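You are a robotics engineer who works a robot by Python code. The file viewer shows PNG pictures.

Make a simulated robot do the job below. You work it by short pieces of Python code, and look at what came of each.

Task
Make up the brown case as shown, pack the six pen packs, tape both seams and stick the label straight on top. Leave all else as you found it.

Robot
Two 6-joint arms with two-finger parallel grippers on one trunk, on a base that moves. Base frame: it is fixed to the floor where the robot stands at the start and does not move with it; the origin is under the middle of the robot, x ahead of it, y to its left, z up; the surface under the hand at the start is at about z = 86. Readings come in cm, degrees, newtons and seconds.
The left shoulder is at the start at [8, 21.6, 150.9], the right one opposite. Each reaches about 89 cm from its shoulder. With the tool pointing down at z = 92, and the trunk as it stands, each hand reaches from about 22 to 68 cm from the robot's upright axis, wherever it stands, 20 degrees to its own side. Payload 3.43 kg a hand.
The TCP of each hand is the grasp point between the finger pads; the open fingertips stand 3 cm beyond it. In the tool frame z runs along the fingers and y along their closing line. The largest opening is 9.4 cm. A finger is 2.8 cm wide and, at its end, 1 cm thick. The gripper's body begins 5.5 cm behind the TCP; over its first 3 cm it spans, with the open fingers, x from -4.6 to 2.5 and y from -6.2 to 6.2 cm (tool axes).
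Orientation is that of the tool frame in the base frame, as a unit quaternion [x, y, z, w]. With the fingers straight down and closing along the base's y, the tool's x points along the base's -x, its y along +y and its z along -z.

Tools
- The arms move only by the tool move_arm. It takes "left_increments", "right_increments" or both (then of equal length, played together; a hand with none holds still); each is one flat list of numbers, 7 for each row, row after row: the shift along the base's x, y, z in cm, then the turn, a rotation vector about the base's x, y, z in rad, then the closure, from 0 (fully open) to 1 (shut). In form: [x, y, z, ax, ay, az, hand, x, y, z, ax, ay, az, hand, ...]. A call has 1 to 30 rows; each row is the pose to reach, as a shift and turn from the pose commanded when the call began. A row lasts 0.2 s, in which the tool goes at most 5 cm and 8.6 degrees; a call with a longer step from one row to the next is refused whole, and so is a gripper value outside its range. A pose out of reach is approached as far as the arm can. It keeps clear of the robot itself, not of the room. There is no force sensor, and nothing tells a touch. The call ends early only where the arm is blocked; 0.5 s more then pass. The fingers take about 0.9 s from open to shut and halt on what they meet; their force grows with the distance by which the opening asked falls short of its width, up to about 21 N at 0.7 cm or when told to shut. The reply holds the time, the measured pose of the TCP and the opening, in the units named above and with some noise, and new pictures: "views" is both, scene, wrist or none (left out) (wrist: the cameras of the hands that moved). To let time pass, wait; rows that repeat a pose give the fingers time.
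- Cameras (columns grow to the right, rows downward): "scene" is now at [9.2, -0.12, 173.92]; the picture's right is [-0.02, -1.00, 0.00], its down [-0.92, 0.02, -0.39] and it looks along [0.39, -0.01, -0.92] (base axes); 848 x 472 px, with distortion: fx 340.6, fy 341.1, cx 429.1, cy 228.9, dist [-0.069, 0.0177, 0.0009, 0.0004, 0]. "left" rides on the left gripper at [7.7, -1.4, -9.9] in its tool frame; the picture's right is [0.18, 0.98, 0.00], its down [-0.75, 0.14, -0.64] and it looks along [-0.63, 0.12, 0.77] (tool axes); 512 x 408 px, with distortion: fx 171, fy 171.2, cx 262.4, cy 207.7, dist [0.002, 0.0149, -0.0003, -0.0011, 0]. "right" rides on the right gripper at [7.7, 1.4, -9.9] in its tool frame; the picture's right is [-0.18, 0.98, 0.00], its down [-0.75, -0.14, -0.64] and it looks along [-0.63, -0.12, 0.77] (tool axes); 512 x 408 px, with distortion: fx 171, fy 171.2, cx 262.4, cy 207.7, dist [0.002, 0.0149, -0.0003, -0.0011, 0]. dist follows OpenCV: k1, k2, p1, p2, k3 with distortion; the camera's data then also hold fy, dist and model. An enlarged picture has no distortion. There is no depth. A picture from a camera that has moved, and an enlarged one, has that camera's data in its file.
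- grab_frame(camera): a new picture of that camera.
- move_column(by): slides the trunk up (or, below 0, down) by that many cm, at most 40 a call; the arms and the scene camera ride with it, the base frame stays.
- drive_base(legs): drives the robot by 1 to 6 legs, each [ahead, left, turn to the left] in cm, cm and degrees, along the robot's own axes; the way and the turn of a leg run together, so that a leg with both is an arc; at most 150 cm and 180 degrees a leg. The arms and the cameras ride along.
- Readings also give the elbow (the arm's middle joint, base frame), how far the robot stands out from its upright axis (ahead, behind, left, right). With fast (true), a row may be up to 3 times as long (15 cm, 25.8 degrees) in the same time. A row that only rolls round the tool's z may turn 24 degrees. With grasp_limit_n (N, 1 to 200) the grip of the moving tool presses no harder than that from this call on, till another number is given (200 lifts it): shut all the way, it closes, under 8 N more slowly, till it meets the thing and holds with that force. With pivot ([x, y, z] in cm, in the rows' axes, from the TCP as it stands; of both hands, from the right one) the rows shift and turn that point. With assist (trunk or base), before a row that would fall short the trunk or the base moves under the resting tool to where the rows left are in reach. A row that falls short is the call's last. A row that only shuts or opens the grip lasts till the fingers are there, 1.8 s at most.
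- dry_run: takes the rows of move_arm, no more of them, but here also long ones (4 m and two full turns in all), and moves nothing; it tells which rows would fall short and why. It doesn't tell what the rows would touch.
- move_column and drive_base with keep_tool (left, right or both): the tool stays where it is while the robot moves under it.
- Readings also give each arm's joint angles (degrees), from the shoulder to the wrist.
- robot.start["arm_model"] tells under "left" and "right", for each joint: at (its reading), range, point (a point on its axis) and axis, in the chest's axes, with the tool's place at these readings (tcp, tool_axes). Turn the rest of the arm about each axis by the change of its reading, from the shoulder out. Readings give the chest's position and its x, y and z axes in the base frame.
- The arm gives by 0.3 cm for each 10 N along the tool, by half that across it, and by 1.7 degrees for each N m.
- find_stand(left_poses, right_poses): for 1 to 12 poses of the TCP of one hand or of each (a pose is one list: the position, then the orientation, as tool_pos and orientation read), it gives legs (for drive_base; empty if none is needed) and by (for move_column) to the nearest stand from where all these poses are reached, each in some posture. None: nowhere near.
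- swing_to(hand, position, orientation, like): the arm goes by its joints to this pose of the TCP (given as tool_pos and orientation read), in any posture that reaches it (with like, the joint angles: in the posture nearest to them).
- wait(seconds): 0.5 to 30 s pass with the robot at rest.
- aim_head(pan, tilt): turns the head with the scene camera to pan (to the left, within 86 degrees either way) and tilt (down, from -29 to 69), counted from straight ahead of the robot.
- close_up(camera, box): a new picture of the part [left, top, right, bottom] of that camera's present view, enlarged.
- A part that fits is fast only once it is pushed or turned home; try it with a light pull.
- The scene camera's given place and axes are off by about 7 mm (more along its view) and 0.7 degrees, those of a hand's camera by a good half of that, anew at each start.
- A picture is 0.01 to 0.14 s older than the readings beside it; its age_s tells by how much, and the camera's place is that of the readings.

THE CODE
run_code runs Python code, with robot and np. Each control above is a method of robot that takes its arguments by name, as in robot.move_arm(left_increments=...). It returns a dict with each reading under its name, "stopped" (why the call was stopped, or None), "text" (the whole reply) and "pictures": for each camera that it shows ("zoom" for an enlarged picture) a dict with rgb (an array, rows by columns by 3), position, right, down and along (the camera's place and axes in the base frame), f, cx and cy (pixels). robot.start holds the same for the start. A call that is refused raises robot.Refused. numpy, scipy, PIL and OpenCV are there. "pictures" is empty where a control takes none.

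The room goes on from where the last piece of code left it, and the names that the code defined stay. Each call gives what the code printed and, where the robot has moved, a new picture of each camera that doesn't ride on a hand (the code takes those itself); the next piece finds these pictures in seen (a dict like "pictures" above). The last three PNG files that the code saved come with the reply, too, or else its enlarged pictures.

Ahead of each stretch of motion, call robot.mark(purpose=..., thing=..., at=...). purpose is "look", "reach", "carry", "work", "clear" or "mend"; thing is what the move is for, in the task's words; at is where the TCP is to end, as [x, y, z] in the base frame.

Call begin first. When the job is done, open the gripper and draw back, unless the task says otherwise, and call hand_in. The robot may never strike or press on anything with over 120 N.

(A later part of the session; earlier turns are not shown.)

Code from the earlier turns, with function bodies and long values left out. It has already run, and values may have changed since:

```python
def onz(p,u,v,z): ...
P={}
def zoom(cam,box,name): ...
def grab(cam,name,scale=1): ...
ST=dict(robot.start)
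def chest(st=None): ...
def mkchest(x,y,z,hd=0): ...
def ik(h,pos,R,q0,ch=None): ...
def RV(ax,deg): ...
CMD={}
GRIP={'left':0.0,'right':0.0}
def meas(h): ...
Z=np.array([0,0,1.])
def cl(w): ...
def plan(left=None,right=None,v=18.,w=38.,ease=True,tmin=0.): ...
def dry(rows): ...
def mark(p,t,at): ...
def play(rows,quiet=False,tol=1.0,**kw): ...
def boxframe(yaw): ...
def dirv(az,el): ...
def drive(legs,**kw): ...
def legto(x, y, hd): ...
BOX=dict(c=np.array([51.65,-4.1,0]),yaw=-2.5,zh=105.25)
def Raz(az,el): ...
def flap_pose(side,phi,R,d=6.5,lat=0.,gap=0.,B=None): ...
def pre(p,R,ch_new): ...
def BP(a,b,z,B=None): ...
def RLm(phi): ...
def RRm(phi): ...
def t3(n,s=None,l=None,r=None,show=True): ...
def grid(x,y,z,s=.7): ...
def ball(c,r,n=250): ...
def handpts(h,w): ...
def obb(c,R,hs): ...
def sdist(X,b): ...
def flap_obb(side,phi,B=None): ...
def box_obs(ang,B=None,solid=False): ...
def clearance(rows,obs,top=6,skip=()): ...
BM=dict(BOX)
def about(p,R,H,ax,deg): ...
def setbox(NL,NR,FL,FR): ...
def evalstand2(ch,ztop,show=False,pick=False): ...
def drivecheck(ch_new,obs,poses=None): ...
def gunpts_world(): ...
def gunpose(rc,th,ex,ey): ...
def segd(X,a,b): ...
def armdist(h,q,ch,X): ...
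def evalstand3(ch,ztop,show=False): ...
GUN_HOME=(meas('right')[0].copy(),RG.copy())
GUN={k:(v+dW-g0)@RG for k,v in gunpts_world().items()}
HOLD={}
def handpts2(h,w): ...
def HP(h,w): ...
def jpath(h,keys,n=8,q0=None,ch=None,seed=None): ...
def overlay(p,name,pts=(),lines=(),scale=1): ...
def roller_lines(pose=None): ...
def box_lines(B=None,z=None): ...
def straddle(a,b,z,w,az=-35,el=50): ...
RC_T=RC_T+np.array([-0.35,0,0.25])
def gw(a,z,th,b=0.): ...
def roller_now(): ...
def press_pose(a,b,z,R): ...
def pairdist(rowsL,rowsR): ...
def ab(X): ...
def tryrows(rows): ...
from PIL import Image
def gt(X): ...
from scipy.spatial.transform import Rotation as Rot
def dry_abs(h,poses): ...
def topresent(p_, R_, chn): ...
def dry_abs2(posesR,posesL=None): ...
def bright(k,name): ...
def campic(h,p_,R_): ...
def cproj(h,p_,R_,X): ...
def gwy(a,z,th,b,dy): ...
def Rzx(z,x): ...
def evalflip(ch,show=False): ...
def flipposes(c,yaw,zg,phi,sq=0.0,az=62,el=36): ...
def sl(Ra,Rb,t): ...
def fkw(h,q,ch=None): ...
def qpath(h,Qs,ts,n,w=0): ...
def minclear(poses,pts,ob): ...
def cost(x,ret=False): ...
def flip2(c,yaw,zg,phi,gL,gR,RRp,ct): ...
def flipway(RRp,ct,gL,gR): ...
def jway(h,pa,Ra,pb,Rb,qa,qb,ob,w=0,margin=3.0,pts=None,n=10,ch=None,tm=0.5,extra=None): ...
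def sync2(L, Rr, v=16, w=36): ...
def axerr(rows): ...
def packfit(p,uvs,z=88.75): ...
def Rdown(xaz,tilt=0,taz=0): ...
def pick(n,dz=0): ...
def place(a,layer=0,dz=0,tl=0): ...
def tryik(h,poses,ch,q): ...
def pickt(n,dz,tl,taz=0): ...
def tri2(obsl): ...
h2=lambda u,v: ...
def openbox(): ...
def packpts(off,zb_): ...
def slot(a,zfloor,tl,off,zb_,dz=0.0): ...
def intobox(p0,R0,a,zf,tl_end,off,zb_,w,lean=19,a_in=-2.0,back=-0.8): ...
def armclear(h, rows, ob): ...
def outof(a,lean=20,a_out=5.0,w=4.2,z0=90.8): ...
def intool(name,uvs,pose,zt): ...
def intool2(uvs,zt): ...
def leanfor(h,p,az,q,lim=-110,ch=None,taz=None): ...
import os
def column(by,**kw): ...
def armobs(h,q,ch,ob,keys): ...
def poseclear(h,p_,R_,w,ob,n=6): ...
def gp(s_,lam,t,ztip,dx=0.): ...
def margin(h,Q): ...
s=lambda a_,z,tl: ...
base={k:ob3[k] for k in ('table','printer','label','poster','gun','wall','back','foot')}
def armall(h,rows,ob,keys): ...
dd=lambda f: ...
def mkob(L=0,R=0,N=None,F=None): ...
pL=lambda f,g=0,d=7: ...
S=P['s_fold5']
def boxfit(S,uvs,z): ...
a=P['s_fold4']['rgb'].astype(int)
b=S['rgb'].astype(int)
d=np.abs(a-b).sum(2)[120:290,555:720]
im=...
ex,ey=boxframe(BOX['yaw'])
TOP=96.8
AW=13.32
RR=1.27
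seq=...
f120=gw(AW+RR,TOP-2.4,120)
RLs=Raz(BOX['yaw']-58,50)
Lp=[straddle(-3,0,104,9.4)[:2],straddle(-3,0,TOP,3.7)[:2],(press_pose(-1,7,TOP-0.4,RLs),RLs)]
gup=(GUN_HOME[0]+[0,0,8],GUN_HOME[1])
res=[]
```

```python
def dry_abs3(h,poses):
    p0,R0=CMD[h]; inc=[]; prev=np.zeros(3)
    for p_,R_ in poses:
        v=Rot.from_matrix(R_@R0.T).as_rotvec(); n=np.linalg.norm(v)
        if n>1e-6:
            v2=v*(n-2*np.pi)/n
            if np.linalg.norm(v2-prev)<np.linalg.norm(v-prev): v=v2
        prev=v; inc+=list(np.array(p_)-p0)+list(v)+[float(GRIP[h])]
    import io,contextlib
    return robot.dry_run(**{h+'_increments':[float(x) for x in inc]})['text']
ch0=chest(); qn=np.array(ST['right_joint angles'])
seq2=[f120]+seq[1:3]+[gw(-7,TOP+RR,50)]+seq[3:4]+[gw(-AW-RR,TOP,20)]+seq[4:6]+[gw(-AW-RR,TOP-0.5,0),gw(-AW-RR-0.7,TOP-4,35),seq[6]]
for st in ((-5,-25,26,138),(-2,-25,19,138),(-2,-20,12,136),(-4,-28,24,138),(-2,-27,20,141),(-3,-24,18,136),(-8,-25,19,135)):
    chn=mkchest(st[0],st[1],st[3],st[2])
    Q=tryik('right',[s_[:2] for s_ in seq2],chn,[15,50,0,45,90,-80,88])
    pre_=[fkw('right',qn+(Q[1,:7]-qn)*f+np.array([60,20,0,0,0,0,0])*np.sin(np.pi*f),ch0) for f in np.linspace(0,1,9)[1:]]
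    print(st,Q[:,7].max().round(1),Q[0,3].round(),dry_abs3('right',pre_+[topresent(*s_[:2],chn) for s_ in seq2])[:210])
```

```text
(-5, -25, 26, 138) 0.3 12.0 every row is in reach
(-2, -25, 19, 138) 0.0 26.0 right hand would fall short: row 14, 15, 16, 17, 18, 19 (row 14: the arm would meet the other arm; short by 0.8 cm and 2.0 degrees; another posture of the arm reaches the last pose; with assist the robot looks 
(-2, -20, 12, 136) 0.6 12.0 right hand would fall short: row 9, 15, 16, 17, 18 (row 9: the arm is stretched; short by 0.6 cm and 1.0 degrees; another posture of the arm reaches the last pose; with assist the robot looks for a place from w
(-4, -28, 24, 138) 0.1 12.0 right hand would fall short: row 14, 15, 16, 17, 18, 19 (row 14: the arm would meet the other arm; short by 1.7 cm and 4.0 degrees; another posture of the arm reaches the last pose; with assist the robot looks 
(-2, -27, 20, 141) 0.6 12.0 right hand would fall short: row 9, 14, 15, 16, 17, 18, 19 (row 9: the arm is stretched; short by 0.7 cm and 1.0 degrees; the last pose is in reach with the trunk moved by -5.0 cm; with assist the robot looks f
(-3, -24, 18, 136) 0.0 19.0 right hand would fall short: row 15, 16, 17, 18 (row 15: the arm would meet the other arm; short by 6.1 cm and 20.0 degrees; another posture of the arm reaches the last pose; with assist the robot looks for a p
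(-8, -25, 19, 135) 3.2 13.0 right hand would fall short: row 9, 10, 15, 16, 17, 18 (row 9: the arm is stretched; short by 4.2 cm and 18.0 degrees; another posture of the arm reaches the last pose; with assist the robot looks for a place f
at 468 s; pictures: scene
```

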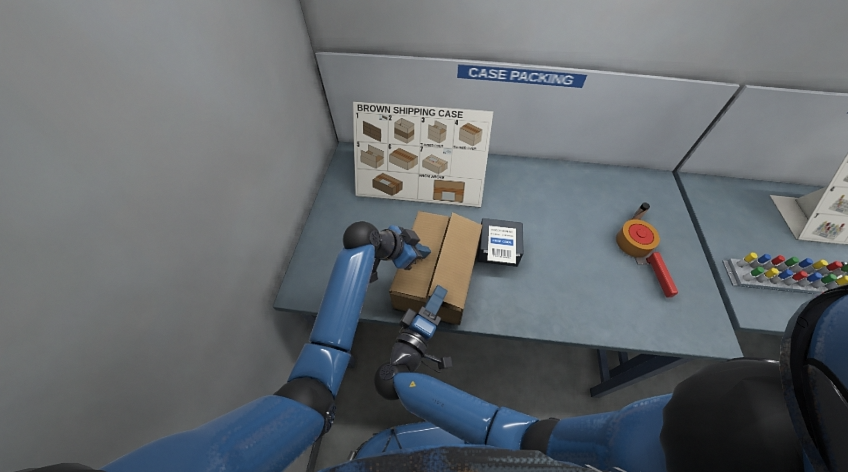

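```python
def dry_abs4(R=None,L=None):
    kw={}
    for h,poses in (('right',R),('left',L)):
        if poses is None: continue
        p0,R0=CMD[h]; inc=[]; prev=np.zeros(3)
        for p_,R_ in poses:
            v=Rot.from_matrix(R_@R0.T).as_rotvec(); n=np.linalg.norm(v)
            if n>1e-6:
                v2=v*(n-2*np.pi)/n
                if np.linalg.norm(v2-prev)<np.linalg.norm(v-prev): v=v2
            prev=v; inc+=list(np.array(p_)-p0)+list(v)+[float(GRIP[h])]
        kw[h+'_increments']=[float(x) for x in inc]
    return robot.dry_run(**kw)['text']
for st in ((-5,-25,26,137),(-4,-25,24,137),(-3,-25,22,137),(-4,-26,28,138),(-2,-25,19,138),(-3,-24,18,135)):
    chn=mkchest(st[0],st[1],st[3],st[2])
    Q=tryik('right',[s_[:2] for s_ in seq2],chn,[15,50,0,45,90,-80,88])
    pre_=[fkw('right',qn+(Q[1,:7]-qn)*f+np.array([60,20,0,0,0,0,0])*np.sin(np.pi*f),ch0) for f in np.linspace(0,1,9)[1:]]
    Rs=pre_+[topresent(*s_[:2],chn) for s_ in seq2]
    Qg=tryik('right',[GUN_HOME,gup],chn,[50,45,0,55,0,-100,-48]); Ql=tryik('left',Lp,chn,[-20,20,0,80,20,-80,-30])
    print(st,Q[:,7].max().round(1),Q[0,3].round(),Q[:,3].max().round(),Qg[:,5].round(),Ql[:,3].round(),dry_abs4(Rs,[topresent(*Lp[2],chn)]*len(Rs))[:170])
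```

```text
(-5, -25, 26, 137) 0.0 19.0 142.0 [ -96. -109.] [102.  95.  70.] every row is in reach
(-4, -25, 24, 137) 0.0 26.0 141.0 [ -97. -110.] [106.  99.  76.] right hand would fall short: row 15, 16, 18 (row 15: the arm can't take that pose from this posture; short by 2.0 cm and 5.0 degrees; another posture of the arm reaches t
(-3, -25, 22, 137) 0.0 30.0 141.0 [ -98. -111.] [110. 103.  81.] right hand would fall short: row 15, 16, 17, 18 (row 15: the arm can't take that pose from this posture; short by 2.2 cm and 6.0 degrees; another posture of the arm reach
(-4, -26, 28, 138) 0.0 33.0 141.0 [ -97. -110.] [101.  94.  69.] right hand would fall short: row 15, 18 (row 15: the arm can't take that pose from this posture; short by 3.7 cm and 11.0 degrees; another posture of the arm reaches the 
(-2, -25, 19, 138) 0.0 26.0 139.0 [ -97. -110.] [113. 107.  85.] right hand would fall short: row 15, 16, 17, 18 (row 15: the arm can't take that pose from this posture; short by 2.7 cm and 8.0 degrees; another posture of the arm reach
(-3, -24, 18, 135) 0.0 26.0 143.0 [-100. -112.] [114. 109.  88.] every row is in reach
at 468 s; pictures: scene
```

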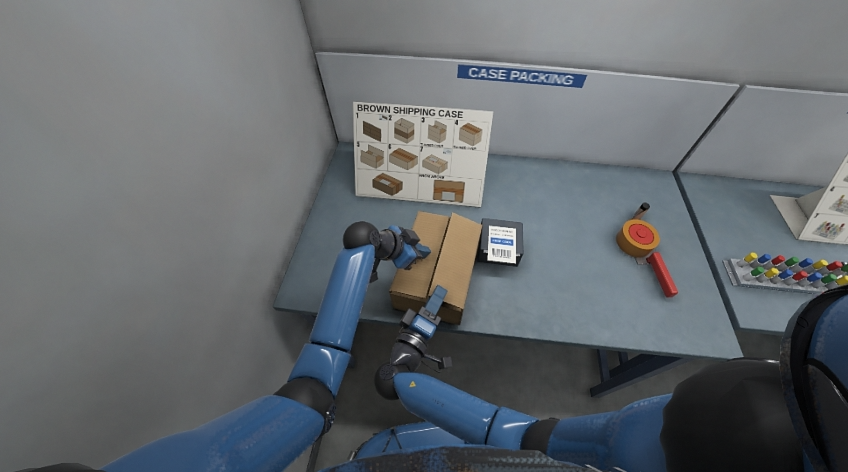

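```python
def teststand(st,show=False):
    chn=mkchest(st[0],st[1],st[3],st[2])
    Q=tryik('right',[s_[:2] for s_ in seq2],chn,[15,50,0,45,90,-80,88])
    if show: print(Q.round(0))
    pre_=[fkw('right',qn+(Q[1,:7]-qn)*f+np.array([60,20,0,0,0,0,0])*np.sin(np.pi*f),ch0) for f in np.linspace(0,1,9)[1:]]
    Rs=pre_+[topresent(*s_[:2],chn) for s_ in seq2]
    print(st,Q[:,7].max().round(1),Q[0,3].round(),Q[:,3].max().round(),Q[:,0].min().round(),dry_abs4(Rs,[topresent(*Lp[2],chn)]*len(Rs))[:120])
teststand((-5,-25,26,137),True); teststand((-4,-25,24,137),True)
for st in ((-5,-24,24,135),(-4,-23,22,135),(-5,-23,26,136),(-6,-25,27,135),(-4.5,-24,24,135),(-4,-22,22,135),(-5,-27,26,134),(-4,-26,22,134)): teststand(st)
```

```text
[[ 24.  57.   0.  19.  93. -77. 106.   0.]
 [ 20.  28.   0.  86.  83. -75. 111.   0.]
 [  9.  -2.   0. 126.  73. -67.  98.   0.]
 [ -3. -16.   0. 137.  67. -57.  88.   0.]
 [-21. -28.   0. 142.  57. -39.  82.   0.]
 [-41. -34.   0. 133.  55. -15.  56.   0.]
 [-49. -34.   0. 119. -42.   6. 132.   0.]
 [-46. -24.   0.  85. -15.  30.  73.   0.]
 [-49. -34.   0. 120. -48.   5. 138.   0.]
 [-33. -33.   0. 132.  67. -22.  60.   0.]
 [ -8. -23.   0. 131.  73. -48.  91.   0.]]
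(-5, -25, 26, 137) 0.0 19.0 142.0 -49.0 every row is in reach
[[ 21.  53.   0.  26.  93. -76. 109.   0.]
 [ 18.  28.   0.  87.  83. -75. 111.   0.]
 [  6.  -2.   0. 127.  73. -66.  98.   0.]
 [ -6. -16.   0. 137.  66. -55.  88.   0.]
 [-26. -27.   0. 141.  54. -37.  84.   0.]
 [-45. -33.   0. 132.  48. -13.  63.   0.]
 [-54. -33.   0. 119. -22.   4. 112.   0.]
 [-50. -23.   0.  85. -11.  29.  69.   0.]
 [-54. -33.   0. 120. -27.   3. 117.   0.]
 [-37. -32.   0. 132.  63. -20.  63.   0.]
 [-12. -23.   0. 132.  71. -47.  92.   0.]]
(-4, -25, 24, 137) 0.0 26.0 141.0 -54.0 right hand would fall short: row 15, 16, 18 (row 15: the arm can't take that pose from this posture; short by 2.0 cm and
(-5, -24, 24, 135) 0.0 25.0 145.0 -49.0 every row is in reach
(-4, -23, 22, 135) 0.0 30.0 145.0 -52.0 every row is in reach
(-5, -23, 26, 136) 0.0 27.0 145.0 -47.0 every row is in reach
(-6, -25, 27, 135) 0.0 22.0 144.0 -45.0 every row is in reach
(-4.5, -24, 24, 135) 0.0 31.0 145.0 -51.0 every row is in reach
(-4, -22, 22, 135) 0.0 30.0 146.0 -51.0 every row is in reach
(-5, -27, 26, 134) 0.0 34.0 144.0 -51.0 right hand would fall short: row 16, 17, 18 (row 16: the arm can't take that pose from this posture; short by 13.8 cm an
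(-4, -26, 22, 134) 0.0 32.0 144.0 -55.0 right hand would fall short: row 16 (row 16: the arm can't take that pose from this posture; short by 13.8 cm and 32.0 d
at 468 s; pictures: scene
```

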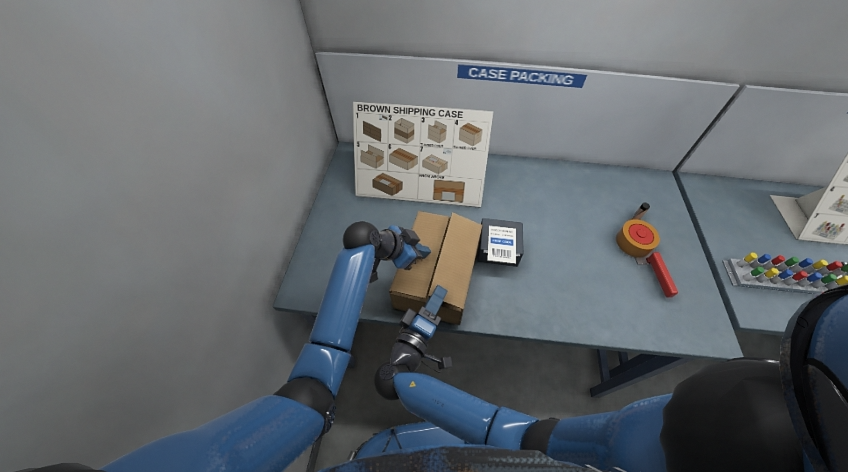

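```python
dense=[gw(AW,TOP+RR,85),gw(0,TOP+RR,60),gw(-7,TOP+RR,50),gw(-AW,TOP+RR,42),gw(-AW-0.9,TOP+0.9,30),gw(-AW-RR,TOP,20),gw(-AW-RR,TOP-0.5,8),gw(-AW-RR,TOP-1,-5),gw(-AW-RR,TOP-2,-18),gw(-AW-RR,TOP-3,-28),gw(-AW-RR,TOP-7.2,-30)]
res=[]
for x in (-10,-8,-6,-4):
  for y in (-26,-23,-20,-17):
    for hd in (4,10,16,22,28):
      for zt in (130,134,138):
        ch=mkchest(x,y,zt,hd)
        Qg=tryik('right',[GUN_HOME],ch,[50,45,0,55,0,-100,-48])
        if Qg[:,7].max()>0.05 or Qg[0,3]<28: continue
        Qr=tryik('right',[s_[:2] for s_ in dense],ch,[15,50,0,45,90,-80,88])
        if Qr[:,7].max()>0.05 or Qr[:,5].max()>-14 or Qr[:,3].max()>145: continue
        thm=0
        for th in (88,95,100,105,110,115,120):
            o=ik('right',*gw(AW+RR+0.5,TOP-2.4,th)[:2],Qr[0,:7],ch)
            if o[1]<0.05 and o[0][3]>24: thm=th
            else: break
        res.append((thm,x,y,hd,zt,'j6max',round(Qr[:,5].max()),'q4max',round(Qr[:,3].max()),'j5',round(Qr[:,4].max()),'gun q4',round(Qg[0,3]),'q2min',round(Qr[:,1].min())))
for r_ in sorted(res,reverse=True)[:25]: print(r_)
```

```text
(115, -6, -20, 28, 138, 'j6max', -19, 'q4max', 143, 'j5', 147, 'gun q4', 30, 'q2min', -42)
(110, -4, -20, 16, 138, 'j6max', -17, 'q4max', 140, 'j5', 148, 'gun q4', 37, 'q2min', -36)
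(110, -6, -23, 22, 138, 'j6max', -15, 'q4max', 139, 'j5', 151, 'gun q4', 41, 'q2min', -34)
(105, -4, -20, 10, 138, 'j6max', -21, 'q4max', 138, 'j5', 141, 'gun q4', 28, 'q2min', -33)
(105, -4, -20, 10, 134, 'j6max', -19, 'q4max', 143, 'j5', 134, 'gun q4', 41, 'q2min', -33)
(105, -4, -23, 10, 134, 'j6max', -14, 'q4max', 141, 'j5', 141, 'gun q4', 50, 'q2min', -29)
(105, -4, -23, 4, 130, 'j6max', -19, 'q4max', 142, 'j5', 124, 'gun q4', 50, 'q2min', -26)
(105, -4, -26, 4, 130, 'j6max', -15, 'q4max', 139, 'j5', 128, 'gun q4', 57, 'q2min', -21)
(105, -6, -20, 16, 134, 'j6max', -22, 'q4max', 144, 'j5', 131, 'gun q4', 36, 'q2min', -35)
(105, -6, -23, 16, 134, 'j6max', -16, 'q4max', 142, 'j5', 138, 'gun q4', 47, 'q2min', -31)
(105, -6, -23, 10, 130, 'j6max', -20, 'q4max', 144, 'j5', 123, 'gun q4', 48, 'q2min', -27)
(105, -6, -26, 10, 130, 'j6max', -16, 'q4max', 141, 'j5', 127, 'gun q4', 55, 'q2min', -23)
(105, -8, -23, 28, 138, 'j6max', -19, 'q4max', 140, 'j5', 145, 'gun q4', 33, 'q2min', -36)
(105, -8, -23, 22, 134, 'j6max', -19, 'q4max', 143, 'j5', 134, 'gun q4', 41, 'q2min', -33)
(105, -8, -23, 16, 130, 'j6max', -22, 'q4max', 145, 'j5', 121, 'gun q4', 44, 'q2min', -29)
(105, -8, -26, 22, 134, 'j6max', -14, 'q4max', 141, 'j5', 141, 'gun q4', 50, 'q2min', -28)
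(105, -8, -26, 16, 130, 'j6max', -18, 'q4max', 142, 'j5', 125, 'gun q4', 52, 'q2min', -25)
(105, -10, -23, 28, 134, 'j6max', -24, 'q4max', 144, 'j5', 129, 'gun q4', 32, 'q2min', -35)
(105, -10, -26, 28, 134, 'j6max', -18, 'q4max', 142, 'j5', 136, 'gun q4', 44, 'q2min', -31)
(105, -10, -26, 22, 130, 'j6max', -20, 'q4max', 143, 'j5', 122, 'gun q4', 48, 'q2min', -27)
(100, -4, -20, 4, 134, 'j6max', -23, 'q4max', 140, 'j5', 128, 'gun q4', 32, 'q2min', -30)
(100, -4, -23, 10, 138, 'j6max', -15, 'q4max', 135, 'j5', 148, 'gun q4', 41, 'q2min', -28)
(100, -4, -23, 4, 134, 'j6max', -19, 'q4max', 138, 'j5', 134, 'gun q4', 43, 'q2min', -26)
(100, -4, -26, 4, 134, 'j6max', -15, 'q4max', 135, 'j5', 139, 'gun q4', 51, 'q2min', -21)
(100, -6, -23, 16, 138, 'j6max', -17, 'q4max', 136, 'j5', 145, 'gun q4', 37, 'q2min', -30)
at 468 s; pictures: none, as the robot has not moved
```

```python
f124=gw(AW+RR+0.8,TOP-2.4,124)
S1seq=[f124,gw(AW+RR,TOP-1,112),gw(AW,TOP+RR,88),gw(5,TOP+RR,75)]
for st in ((0,-22,18,132),(1,-21,16,132),(0,-21,20,132)):
    chn=mkchest(st[0],st[1],st[3],st[2])
    print(st); print(tryik('right',[s_[:2] for s_ in S1seq],chn,[15,50,0,45,90,-80,88]).round(0)); print(tryik('right',[GUN_HOME,gup],chn,[50,45,0,55,0,-100,-48]).round(0)); print(tryik('left',Lp,chn,[-20,20,0,80,20,-80,-30]).round(0))
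for st in ((-9,-22,18,132),(-10,-22.5,18,132),(-9,-23,14,132),(-11,-24,20,132)):
    chn=mkchest(st[0],st[1],st[3],st[2]); Q=tryik('right',[s_[:2] for s_ in dense],chn,[15,50,0,45,90,-80,88])
    print(st,'j6max',Q[:,5].max().round(),'q4',Q[:,3].min().round(),Q[:,3].max().round(),'gun',tryik('right',[GUN_HOME],chn,[50,45,0,55,0,-100,-48]).round(0),'left q4',tryik('left',Lp,chn,[-20,20,0,80,20,-80,-30])[:,3].round())
HOLD['right']=GUN
obT=dict(base,box=obb(BP(0,0,(86.05+TOP)/2),np.c_[ex,ey,Z],np.array([13.3,9.3,(TOP-86.05)/2]))); obT.pop('gun')
print(poseclear('right',*f124[:2],3.0,obT,6)); HOLD.pop('right')
```

```text
(0, -22, 18, 132)
[[ 17.  48.   0.  44.  90. -78. 126.   0.]
 [ 16.  40.   0.  67.  86. -77. 129.   0.]
 [ 13.  29.   0.  95.  81. -77. 123.   0.]
 [  8.  13.   0. 121.  75. -75. 121.   0.]]
[[  55.   38.    0.   69.   -0. -107.  -44.    0.]
 [  55.   43.    0.   73.   -0. -115.  -44.    2.]]
[[ -20.   21.    0.  122.   28. -110.  -26.    0.]
 [ -20.   13.    0.  117.   27.  -99.  -32.    0.]
 [  -8.   25.    0.   98.   42. -109.  -60.    0.]]
(1, -21, 16, 132)
[[ 15.  47.   0.  46.  89. -78. 127.   0.]
 [ 14.  39.   0.  68.  86. -78. 129.   0.]
 [ 12.  28.   0.  96.  81. -78. 123.   0.]
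 [  7.  12.   0. 122.  76. -76. 121.   0.]]
[[  54.   38.    0.   69.   -0. -107.  -45.    0.]
 [  54.   43.    0.   73.   -0. -115.  -45.    2.]]
[[ -20.   19.    0.  126.   28. -110.  -25.    0.]
 [ -20.   11.    0.  121.   26.  -99.  -31.    0.]
 [  -7.   22.    0.  103.   42. -109.  -58.    0.]]
(0, -21, 20, 132)
[[ 20.  46.   0.  47.  89. -79. 128.   0.]
 [ 19.  38.   0.  69.  86. -79. 130.   0.]
 [ 17.  28.   0.  97.  82. -79. 123.   0.]
 [ 12.  12.   0. 123.  77. -77. 121.   0.]]
[[  59.   39.    0.   67.   -0. -106.  -46.    0.]
 [  59.   43.    0.   72.   -0. -115.  -46.    1.]]
[[ -23.   22.    0.  120.   27. -109.  -26.    0.]
 [ -23.   15.    0.  116.   26.  -98.  -31.    0.]
 [ -11.   26.    0.   97.   41. -107.  -59.    0.]]
(-9, -22, 18, 132) j6max -26.0 q4 73.0 143.0 gun [[ 50.  57.   0.  32.  -0. -89. -39.   0.]] left q4 [103.  98.  75.]
(-10, -22.5, 18, 132) j6max -28.0 q4 70.0 142.0 gun [[ 49.  61.   0.  25.  -0. -86. -39.   0.]] left q4 [100.  96.  71.]
(-9, -23, 14, 132) j6max -26.0 q4 68.0 140.0 gun [[ 44.  58.   0.  31.  -0. -89. -37.   0.]] left q4 [106. 102.  79.]
(-11, -24, 20, 132) j6max -27.0 q4 68.0 140.0 gun [[ 50.  59.   0.  28.  -0. -87. -38.   0.]] left q4 [96. 91. 64.]
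[(0.64, 'roll', 'poster'), (1.02, 'roller', 'box'), (3.99, 'body', 'poster'), (5.55, 'finger', 'poster'), (5.59, 'roller', 'printer'), (6.18, 'handle', 'poster')]
at 468 s; pictures: none, as the robot has not moved
```

```python
ZT=134.; S1=(0,-21.5,18); ch1top=mkchest(S1[0],S1[1],chest()[0][2],S1[2]); ch1=mkchest(S1[0],S1[1],ZT,S1[2]); dzc=chest()[0][2]-ZT
Rgpre=RV(dirv(-40-90,0),9)@GUN_HOME[1]; pgpre=GUN_HOME[0]+[-1.0,0.8,8.5]
print(ik('right',pgpre,Rgpre,np.array([55,43,0,73,0,-110,-44.]),ch1))
Rr1=pre(pgpre+[0,0,dzc],Rgpre,ch1top); print(Rr1[0])
st0=straddle(-3,0,107.5,9.4,az=-25); Ll1=pre(st0[0],st0[1],ch1top); print(st0[0],Ll1[0])
pr0,Rr0=CMD['right']; Hh=BP(-13,-9.15,96.4)
p66,R66=about(pr0,Rr0,Hh,ex,7)
pout=p66-R66[:,2]*6
obR=dict(base,**box_obs({'L':45,'R':42},BM))
ws=jway('right',pout,R66,Rr1[0],Rr1[1],ST['right_joint angles'],[55,43,0,73,0,-110,-44],obR,w=4,margin=3.5,n=8)
l0=CMD['left']
wr=[(p66-R66[:,2]*0.8,R66,1.3,0.35),(pout,R66,1.6)]+[(p_,R_,min(5.0,2+0.6*i)) for i,(p_,R_) in enumerate(ws)]
pl1=flap_pose('L',45,RLm(0),d=7.5,gap=1.5,B=BM,lat=-1)
wl=[None,None,(flap_pose('L',65,RLm(0),d=7,gap=0.5,B=BM,lat=-1),l0[1],0),(pl1,l0[1],1)]
for f in (0.15,0.35,0.55,0.75,0.9,1): wl.append((pl1+(Ll1[0]-pl1)*f+[0,0,3*np.sin(np.pi*f)],sl(l0[1],Ll1[1],f),1+8.4*f))
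rows=plan(left=wl,right=wr,v=24,w=42); print(len(rows['left']),dry(rows)['text'][:300])
clearance({'right':rows['right'][6:]},obR,4); clearance({'left':rows['left']},dict(base,fR=flap_obb('R',42,BM)),3); pairdist(rows['left'],rows['right'])
for w_ in wr: print(w_[0].round(1))
drivecheck(ch1top,obR,{'left':Ll1+(0,),'right':Rr1+(0.5,)}); print(legto(*S1))
```

```text
(array([  55.29,   34.6 ,    0.  ,   86.97,   -0.46, -112.59,  -44.71]), 3.894759933077276e-12)
[ 48.59 -70.76 115.26]
[ 48.48  -9.94 110.52] [ 44.9   -6.51 110.52]
jway [-66.  -4.   0.  80. -81. -97.  37.] [  55.   35.    0.   87.   -0. -113.  -45.] (np.float64(3.5), 115, array([  8., -22.,   0., 143., -31., -97., -18.]))
right hand would fall short: row 4, 5 (row 4: the arm would meet the robot's body; short by 3.1 cm and 0.0 degrees; another posture of the arm reaches the last pose; with assist the robot looks for a place from which the rows are in reach)
20 right hand would fall short: row 4, 5 (row 4: the arm would meet the robot's body; short by 3.1 cm and 0.0 degrees; another posture of the arm reaches the last pose; with assist the robot looks for a place from which the rows are in reach)
  clear ('right', 'finger', 'fR') (-0.2, 0)
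  clear ('right', 'finger', 'wR') (1.5, 0)
  clear ('right', 'finger', 'wN') (1.9, 0)
  clear ('right', 'body', 'fR') (3.9, 0)
  clear ('left', 'finger', 'fR') (4.2, 19)
  clear ('left', 'body', 'fR') (5.4, 0)
  clear ('left', 'finger', 'table') (10.5, 0)
  between hands (6.7, 1, 'finger')
[ 38.2 -10.9  99.4]
[ 33.4  -9.1 100. ]
[ 36.8 -22.3 103.4]
[ 36.6 -31.1 107.7]
[ 35.5 -36.9 111.1]
[ 34.2 -41.1 111.6]
[ 35.  -44.8 110.2]
[ 39.3 -50.6 109.4]
[ 44.8 -59.7 110.6]
[ 48.6 -70.8 115.3]
  clear ('left', 'finger', 'fR') (4.1, 8)
  clear ('left', 'finger', 'fL') (4.6, 11)
  clear ('left', 'cam', 'fL') (8.9, 11)
  clear ('left', 'body', 'fR') (9.8, 11)
[2.16, -9.24, 5.75]
at 468 s; pictures: scene
```

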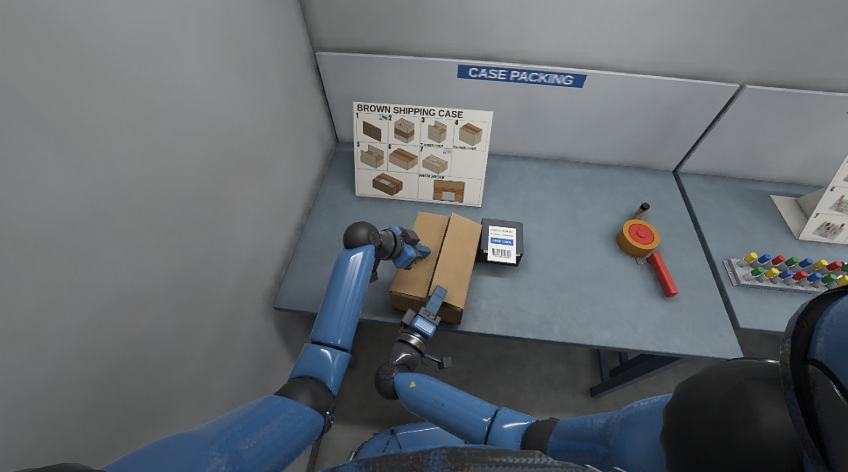

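```python
Rgpre=RV(dirv(-40-90,0),13)@GUN_HOME[1]; pgpre=GUN_HOME[0]+[-0.6,0.5,8.0]
Rr1=pre(pgpre+[0,0,dzc],Rgpre,ch1top)
p45,R45=about(pr0,Rr0,Hh,ex,28); p60,R60=about(pr0,Rr0,Hh,ex,14)
pout=p45-ex*4.6+[0,-0.5,1.2]; Rout=RV(ex,5)@R45
w1=(np.array([33.5,-23,105.5]),sl(Rout,Raz(0,35),0.6))
ws=jway('right',w1[0],w1[1],Rr1[0],Rr1[1],[-40,-20,0,115,-60,-70,50],[55,35,0,87,0,-110,-44],obR,w=4,margin=4,n=7)
wr=[(p60-ex*0.4,R60,1.4),(p45-ex*1.2,R45,2.0),(pout,Rout,2.2),w1+(2.5,)]+[(p_,R_,min(5.0,3+0.5*i)) for i,(p_,R_) in enumerate(ws)]
wl=[None,None,(flap_pose('L',70,RLm(0),d=7,gap=0.3,B=BM,lat=-1),l0[1],0),(pl1,l0[1],1)]
for f in (0.15,0.3,0.45,0.6,0.75,0.9,1): wl.append((pl1+(Ll1[0]-pl1)*f+[0,0,2*np.sin(np.pi*f)],sl(l0[1],Ll1[1],f),1+8.4*f))
rows=plan(left=wl,right=wr,v=23,w=40); print(len(rows['left']),dry(rows)['text'][:300])
clearance({'right':rows['right'][7:]},obR,4); pairdist(rows['left'],rows['right'])
print(np.c_[np.array([r_[0] for r_ in rows['right']]),tryik('right',[r_[:2] for r_ in rows['right']],chest(),ST['right_joint angles'])].round(0))
```

```text
jway [-47. -34.   0. 125. -61. -72.  60.] [  55.   33.    0.   89.   -1. -109.  -45.] (np.float64(10.0), 80, array([ 11., -23.,   0., 138., -14., -85.,  -5.]))
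every row is in reach
23 every row is in reach
  clear ('right', 'finger', 'fR') (-0.2, 0)
  clear ('right', 'finger', 'wN') (2.0, 0)
  clear ('right', 'finger', 'wR') (2.4, 0)
  clear ('right', 'body', 'fR') (6.6, 0)
  between hands (6.8, 1, 'finger')
[[  39.  -11.   99.  -55.   -3.    0.   76.  -84.  -87.   34.    0.]
 [  39.  -11.   99.  -55.   -4.    0.   80.  -83.  -87.   38.    0.]
 [  38.  -12.  100.  -55.   -6.    0.   84.  -82.  -86.   43.    0.]
 [  38.  -12.  101.  -56.   -8.    0.   89.  -81.  -85.   48.    0.]
 [  36.  -12.  102.  -59.  -11.    0.   94.  -80.  -88.   54.    0.]
 [  34.  -14.  103.  -61.  -16.    0.  102.  -76.  -89.   57.    0.]
 [  34.  -17.  104.  -58.  -22.    0.  111.  -72.  -85.   59.    0.]
 [  34.  -20.  105.  -53.  -29.    0.  119.  -66.  -79.   60.    0.]
 [  34.  -23.  106.  -45.  -34.    0.  126.  -60.  -72.   59.    0.]
 [  34.  -26.  106.  -36.  -34.    0.  131.  -50.  -72.   48.    0.]
 [  35.  -28.  106.  -26.  -33.    0.  134.  -41.  -75.   36.    0.]
 [  35.  -31.  107.  -13.  -30.    0.  137.  -29.  -78.   21.    0.]
 [  37.  -35.  107.    4.  -25.    0.  138.  -17.  -83.    3.    0.]
 [  39.  -39.  108.   16.  -20.    0.  137.  -12.  -86.   -9.    0.]
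 [  41.  -43.  108.   24.  -14.    0.  133.   -8.  -90.  -18.    0.]
 [  43.  -47.  108.   31.   -8.    0.  128.   -6.  -93.  -24.    0.]
 [  45.  -51.  109.   36.   -1.    0.  123.   -4.  -97.  -29.    0.]
 [  46.  -55.  109.   41.    6.    0.  116.   -3.  -99.  -33.    0.]
 [  48.  -59.  110.   45.   13.    0.  109.   -2. -101.  -36.    0.]
 [  48.  -63.  111.   49.   19.    0.  104.   -1. -105.  -40.    0.]
 [  49.  -67.  113.   52.   26.    0.   97.   -1. -107.  -42.    0.]
 [  49.  -70.  114.   55.   31.    0.   91.   -1. -108.  -44.    0.]
 [  49.  -71.  115.   55.   33.    0.   89.   -1. -109.  -45.    0.]]
at 468 s; pictures: scene
```

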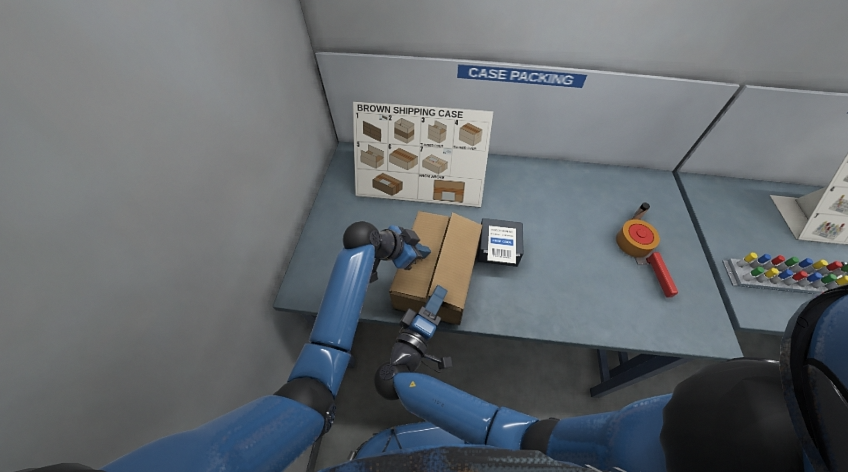

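```python
for i in range(4,10): print(poseclear('right',rows['right'][i][0],rows['right'][i][1],2.0,obR,1))
mark('clear','long top flaps of the case',pout)
play({'right':[(pr0,Rr0,cl(1.3))]},quiet=True)
rows=plan(left=wl,right=wr,v=23,w=40); play(rows)
mark('reach','tape gun',GUN_HOME[0])
drive([legto(*S1)])
zoom('scene',[300,150,560,340],'s_open'); grab('right','r_gun0',2)
```

```text
[(0.78, 'finger', 'fR')]
[(1.31, 'finger', 'fR')]
[(3.04, 'finger', 'fR')]
[(5.33, 'finger', 'fR')]
[(7.73, 'finger', 'fR')]
[(9.57, 'finger', 'fR')]
left [ 44.79  -6.5  110.61] err [-0.11  0.01  0.09] rot [0.3 0.1 0.1] w 9.42 q [-23.9, 6.0, 0.0, 113.2, 18.6, -83.7, -26.0]
right [ 48.94 -71.16 114.59] err [-0.02 -0.07 -0.17] rot [0.2 0.  0.2] w 5.0 q [55.5, 32.8, 0.0, 88.5, -0.3, -108.6, -44.9]
t 473.8 chest [-4.53, -13.1, 149.73] stopped None
left [ 48.65 -10.3  110.56] err [-0.15  0.09  0.03] rot [ 0.  -0.1  0.1] w 9.42 q [-23.8, 5.9, 0.0, 113.3, 18.8, -83.5, -26.2]
right [ 59.19 -74.28 114.39] err [-0.03 -0.01 -0.18] rot [0.2 0.  0.3] w 5.0 q [55.4, 32.8, 0.0, 88.5, -0.3, -108.5, -44.9]
t 475.5 chest [0.34, -21.94, 149.8] stopped None
[-0.29, -21.7, 18.0]
at 476 s; pictures: scene, s_open.png, r_gun0.png
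```

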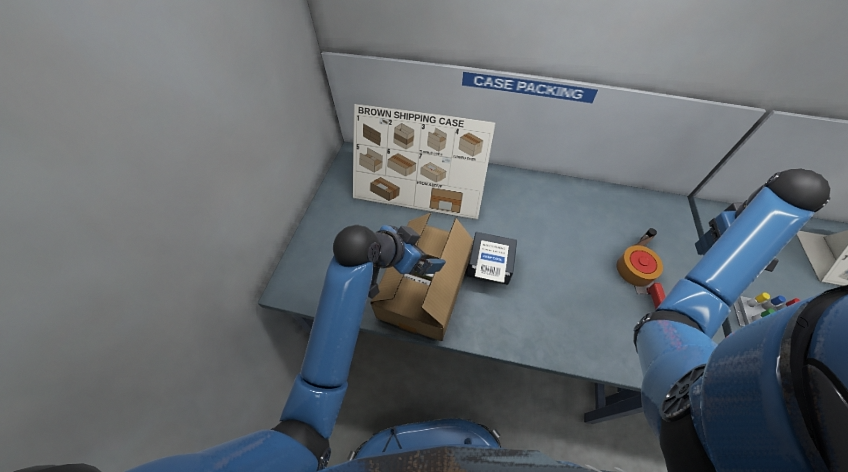

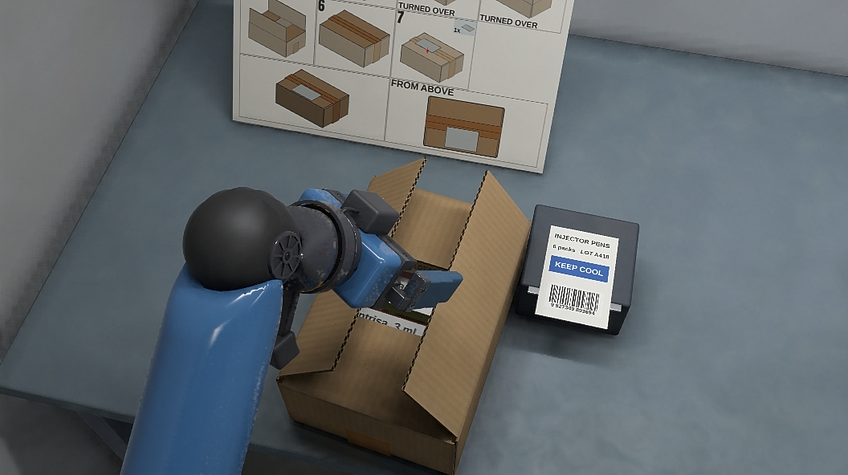

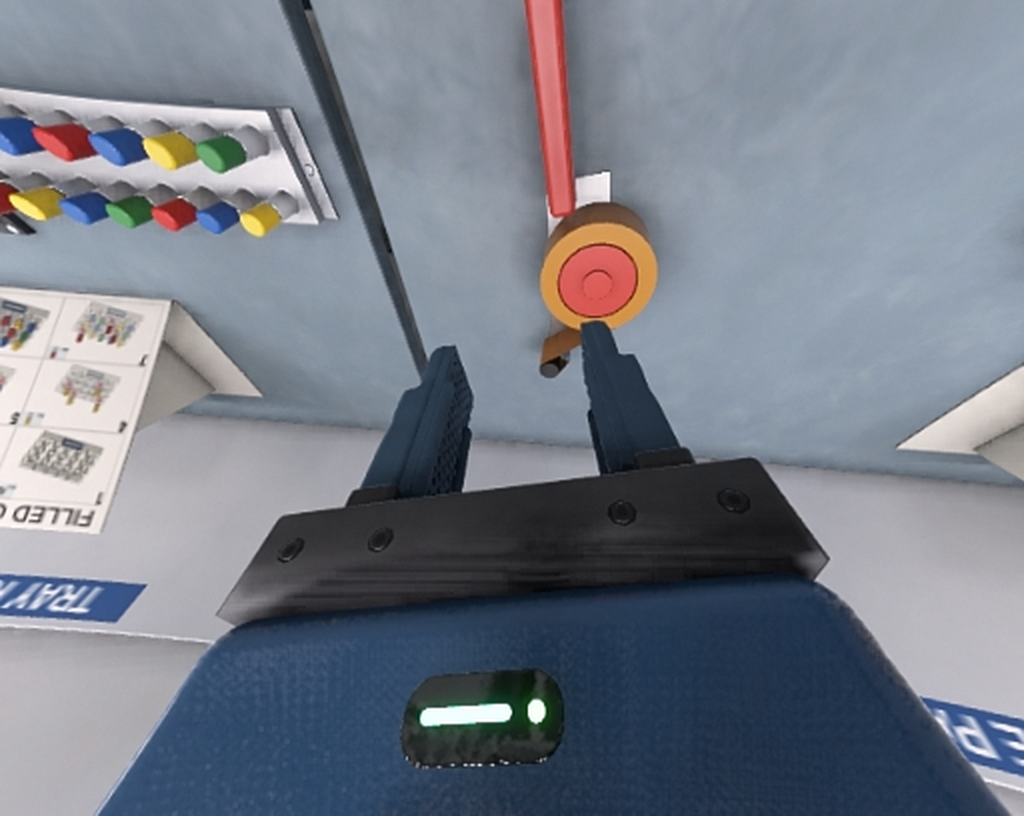

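```python
c=chest(); chn=(np.array([c[0][0],c[0][1],ZT]),c[1])
o=ik('left',*meas('left')[:2],np.array(ST['left_joint angles']),chn); print(o)
assert o[1]<0.05 and o[0][5]>-114.0
column(ZT-c[0][2],keep_tool='left')
for h in ('left','right'): CMD[h]=meas(h)[:2]
p=grab('right','r_gun1',2); grab('left','l_open',2)
```

```text
(array([ -23.65,   21.28,    0.  ,  126.  ,   20.09, -110.02,  -16.89]), 2.288935608815511e-14)
left [ 48.4   -9.98 110.76] err [-0.4   0.41  0.23] rot [-0.1 -0.1  0.1] w 9.42 q [-23.8, 21.6, 0.0, 125.9, 20.0, -110.2, -16.7]
right [ 59.   -73.89  98.95] err [-0.22  0.38  0.15] rot [ 0.1 -0.1  0.3] w 5.0 q [55.5, 32.8, 0.0, 88.6, -0.3, -108.5, -45.0]
t 478.4 chest [-0.0, -21.47, 134.03] stopped None
at 478 s; pictures: scene, r_gun1.png, l_open.png
```

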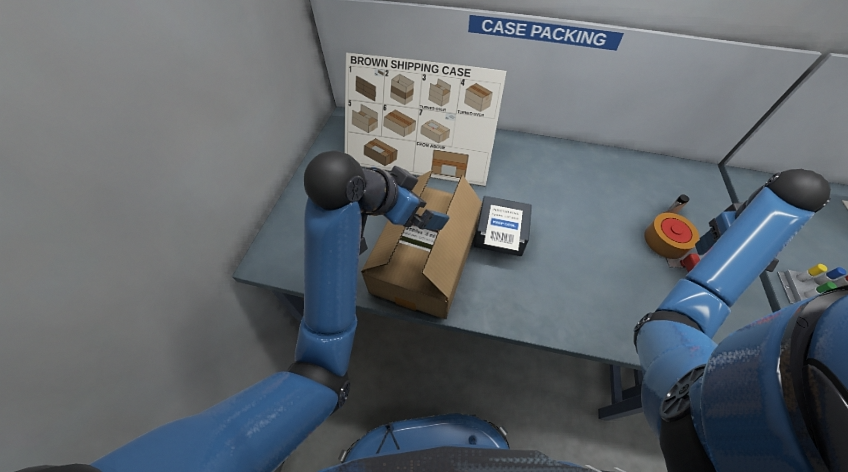

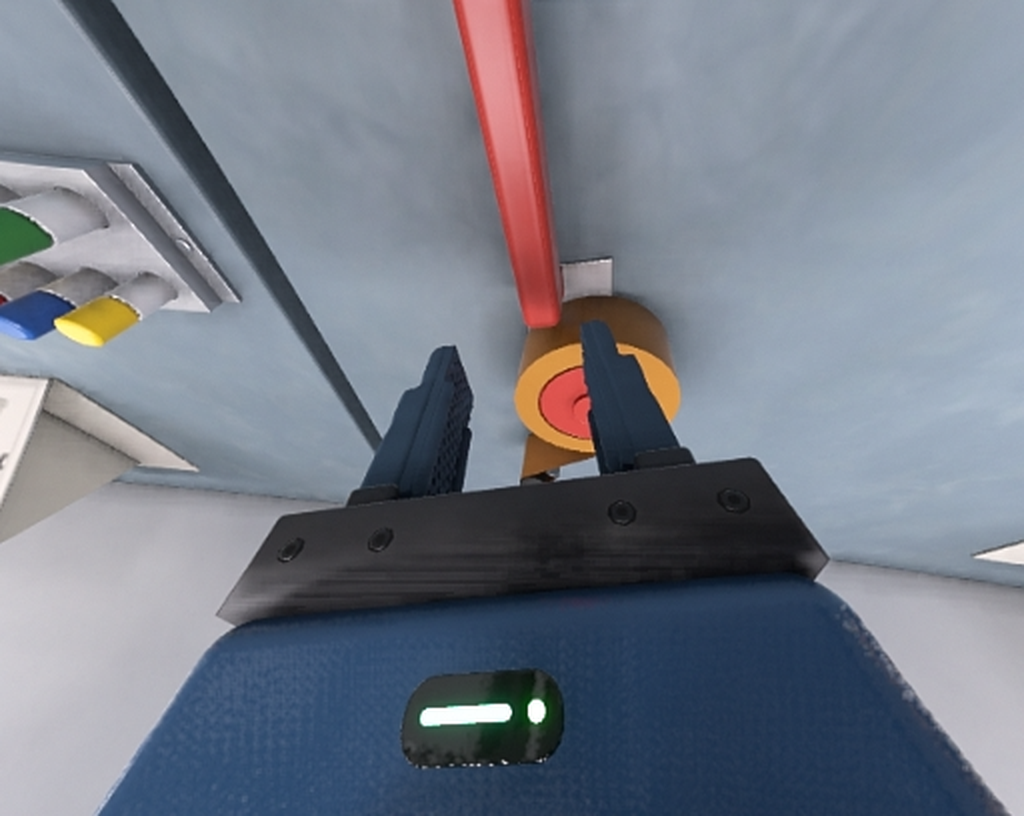

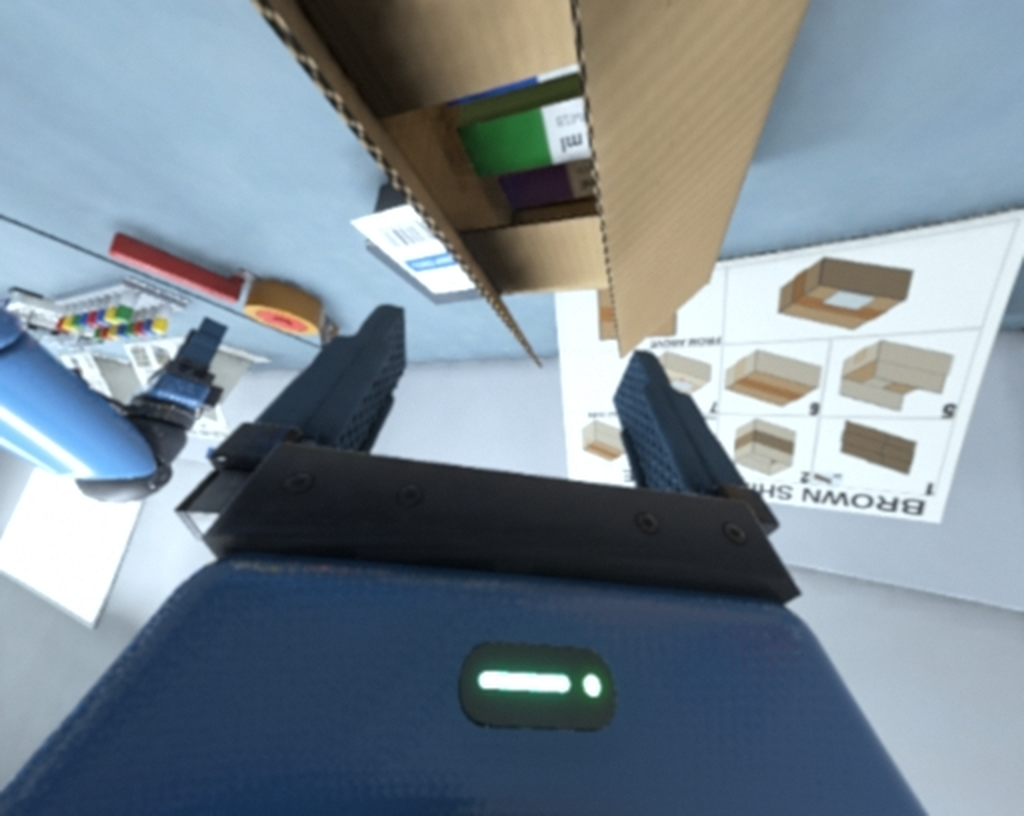

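```python
pH,RH=GUN_HOME
def gtool(X): return (RH.T@(X-pH)).round(2)
p=P['r_gun1']
for n,uv,z in (('h end R',(528,327),90.3),('h end L',(560,325),90.3),('h near R',(453,0),90.2),('h near L',(523,0),90.2),('h mid R',(492,190),90.2),('h mid L',(543,180),90.2),('roll R',(516,402),92.1),('roll L',(680,398),92.1),('roll near',(600,343),92.1),('roll far',(590,452),92.1)):
    print(n,gtool(onz(p,*h2(*uv),z)))
p=P['r_gun0']
for n,uv,z in (('h end',(563,215),90.4),('roll c',(597,284),92.3),('roller',(549,370),92.0),('h near',(543,0),90.4)):
    print(n,gtool(onz(p,*h2(*uv),z)))
print(RC_T)
for k in ('r_now','r0g','rz','rc'): 
    if k in P: print(k,P[k]['rgb'].shape,np.round(P[k]['position'],1))
Image.fromarray(np.hstack([P[k]['rgb'][:408,:512] for k in ('r_now','r0g','rc')])).save('old.png')
```

```text
h end R [-1.77 -1.03  0.73]
h end L [-1.82  0.86  0.73]
h near R [10.51 -1.15  0.83]
h near L [10.09  1.06  0.83]
h mid R [ 5.37 -1.31  0.83]
h mid L [5.39 0.97 0.83]
roll R [-6.3  -2.49 -1.07]
roll L [-6.46  7.69 -1.07]
roll near [-1.91  3.12 -1.07]
roll far [-12.2    2.07  -1.07]
h end [-1.73 -0.07  0.63]
roll c [-7.36  2.6  -1.27]
roller [-17.93  -3.44  -0.97]
h near [ 9.81 -0.04  0.63]
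[-18.59  -3.01   2.08]
r_now (408, 512, 3) [ 48.3 -13.6 100.2]
r0g (408, 512, 3) [ 70.7 -24.4 127.1]
rz (410, 512, 3) [ 50.4 -74.5 109.9]
rc (410, 512, 3) [ 22.6 -21.1  86.8]
at 478 s; pictures: old.png
```

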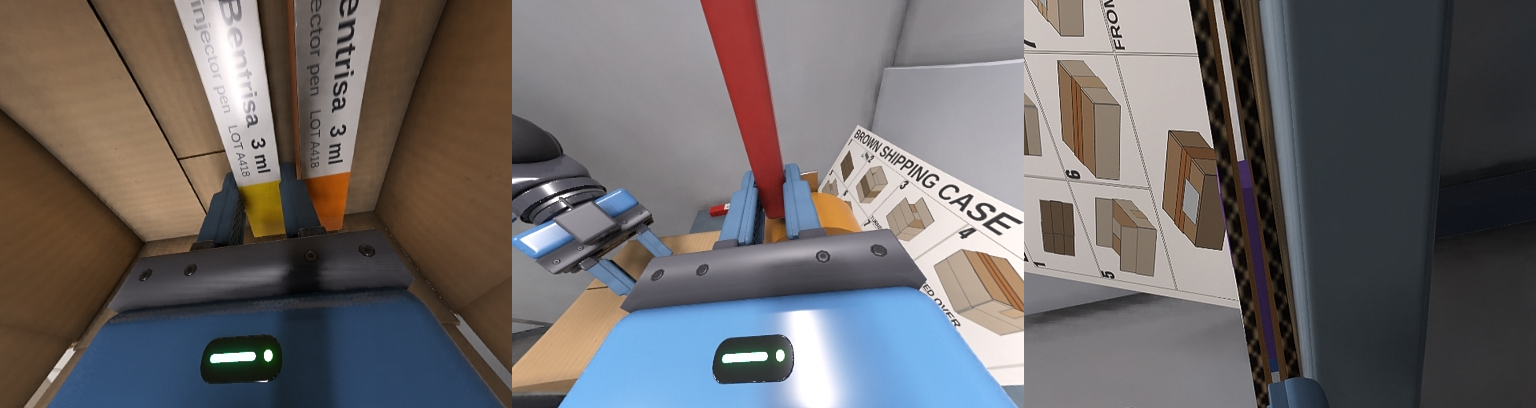

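```python
pg=pH+RH[:,0]*0.33
rows=plan(right=[(pg+[0,0,3.6],sl(RH,CMD['right'][1],0.2),4.8),(pg,RH,4.6)],v=11,w=25); t=dry(rows)['text']; assert 'every row' in t
mark('reach','tape gun',pg); play(rows,quiet=True)
play({'right':[(pg,RH,1.0)]})
p=grab('right','r_gun2',1); os.remove('r_gun2.png')
Image.fromarray(np.hstack([P['r0g']['rgb'][100:300,180:380],p['rgb'][100:300,180:380]])).resize((1200,600),Image.LANCZOS).save('cmp.png')
zoom('scene',[345,155,545,335],'s_open2')
```

```text
every row is in reach
left [ 48.43 -10.   110.52] err [ 0.03 -0.02 -0.24] rot [-0.1 -0.1  0.1] w 9.42 q [-23.8, 21.3, 0.0, 125.9, 20.0, -110.0, -16.9]
right [ 59.19 -74.45  91.09] err [-0.06 -0.11  0.06] rot [0. 0. 0.] w 2.19 q [55.8, 37.9, 0.0, 65.9, 0.0, -103.7, -45.0]
t 481.3 chest [-0.01, -21.46, 133.98] stopped None
at 481 s; pictures: scene, cmp.png, s_open2.png
```

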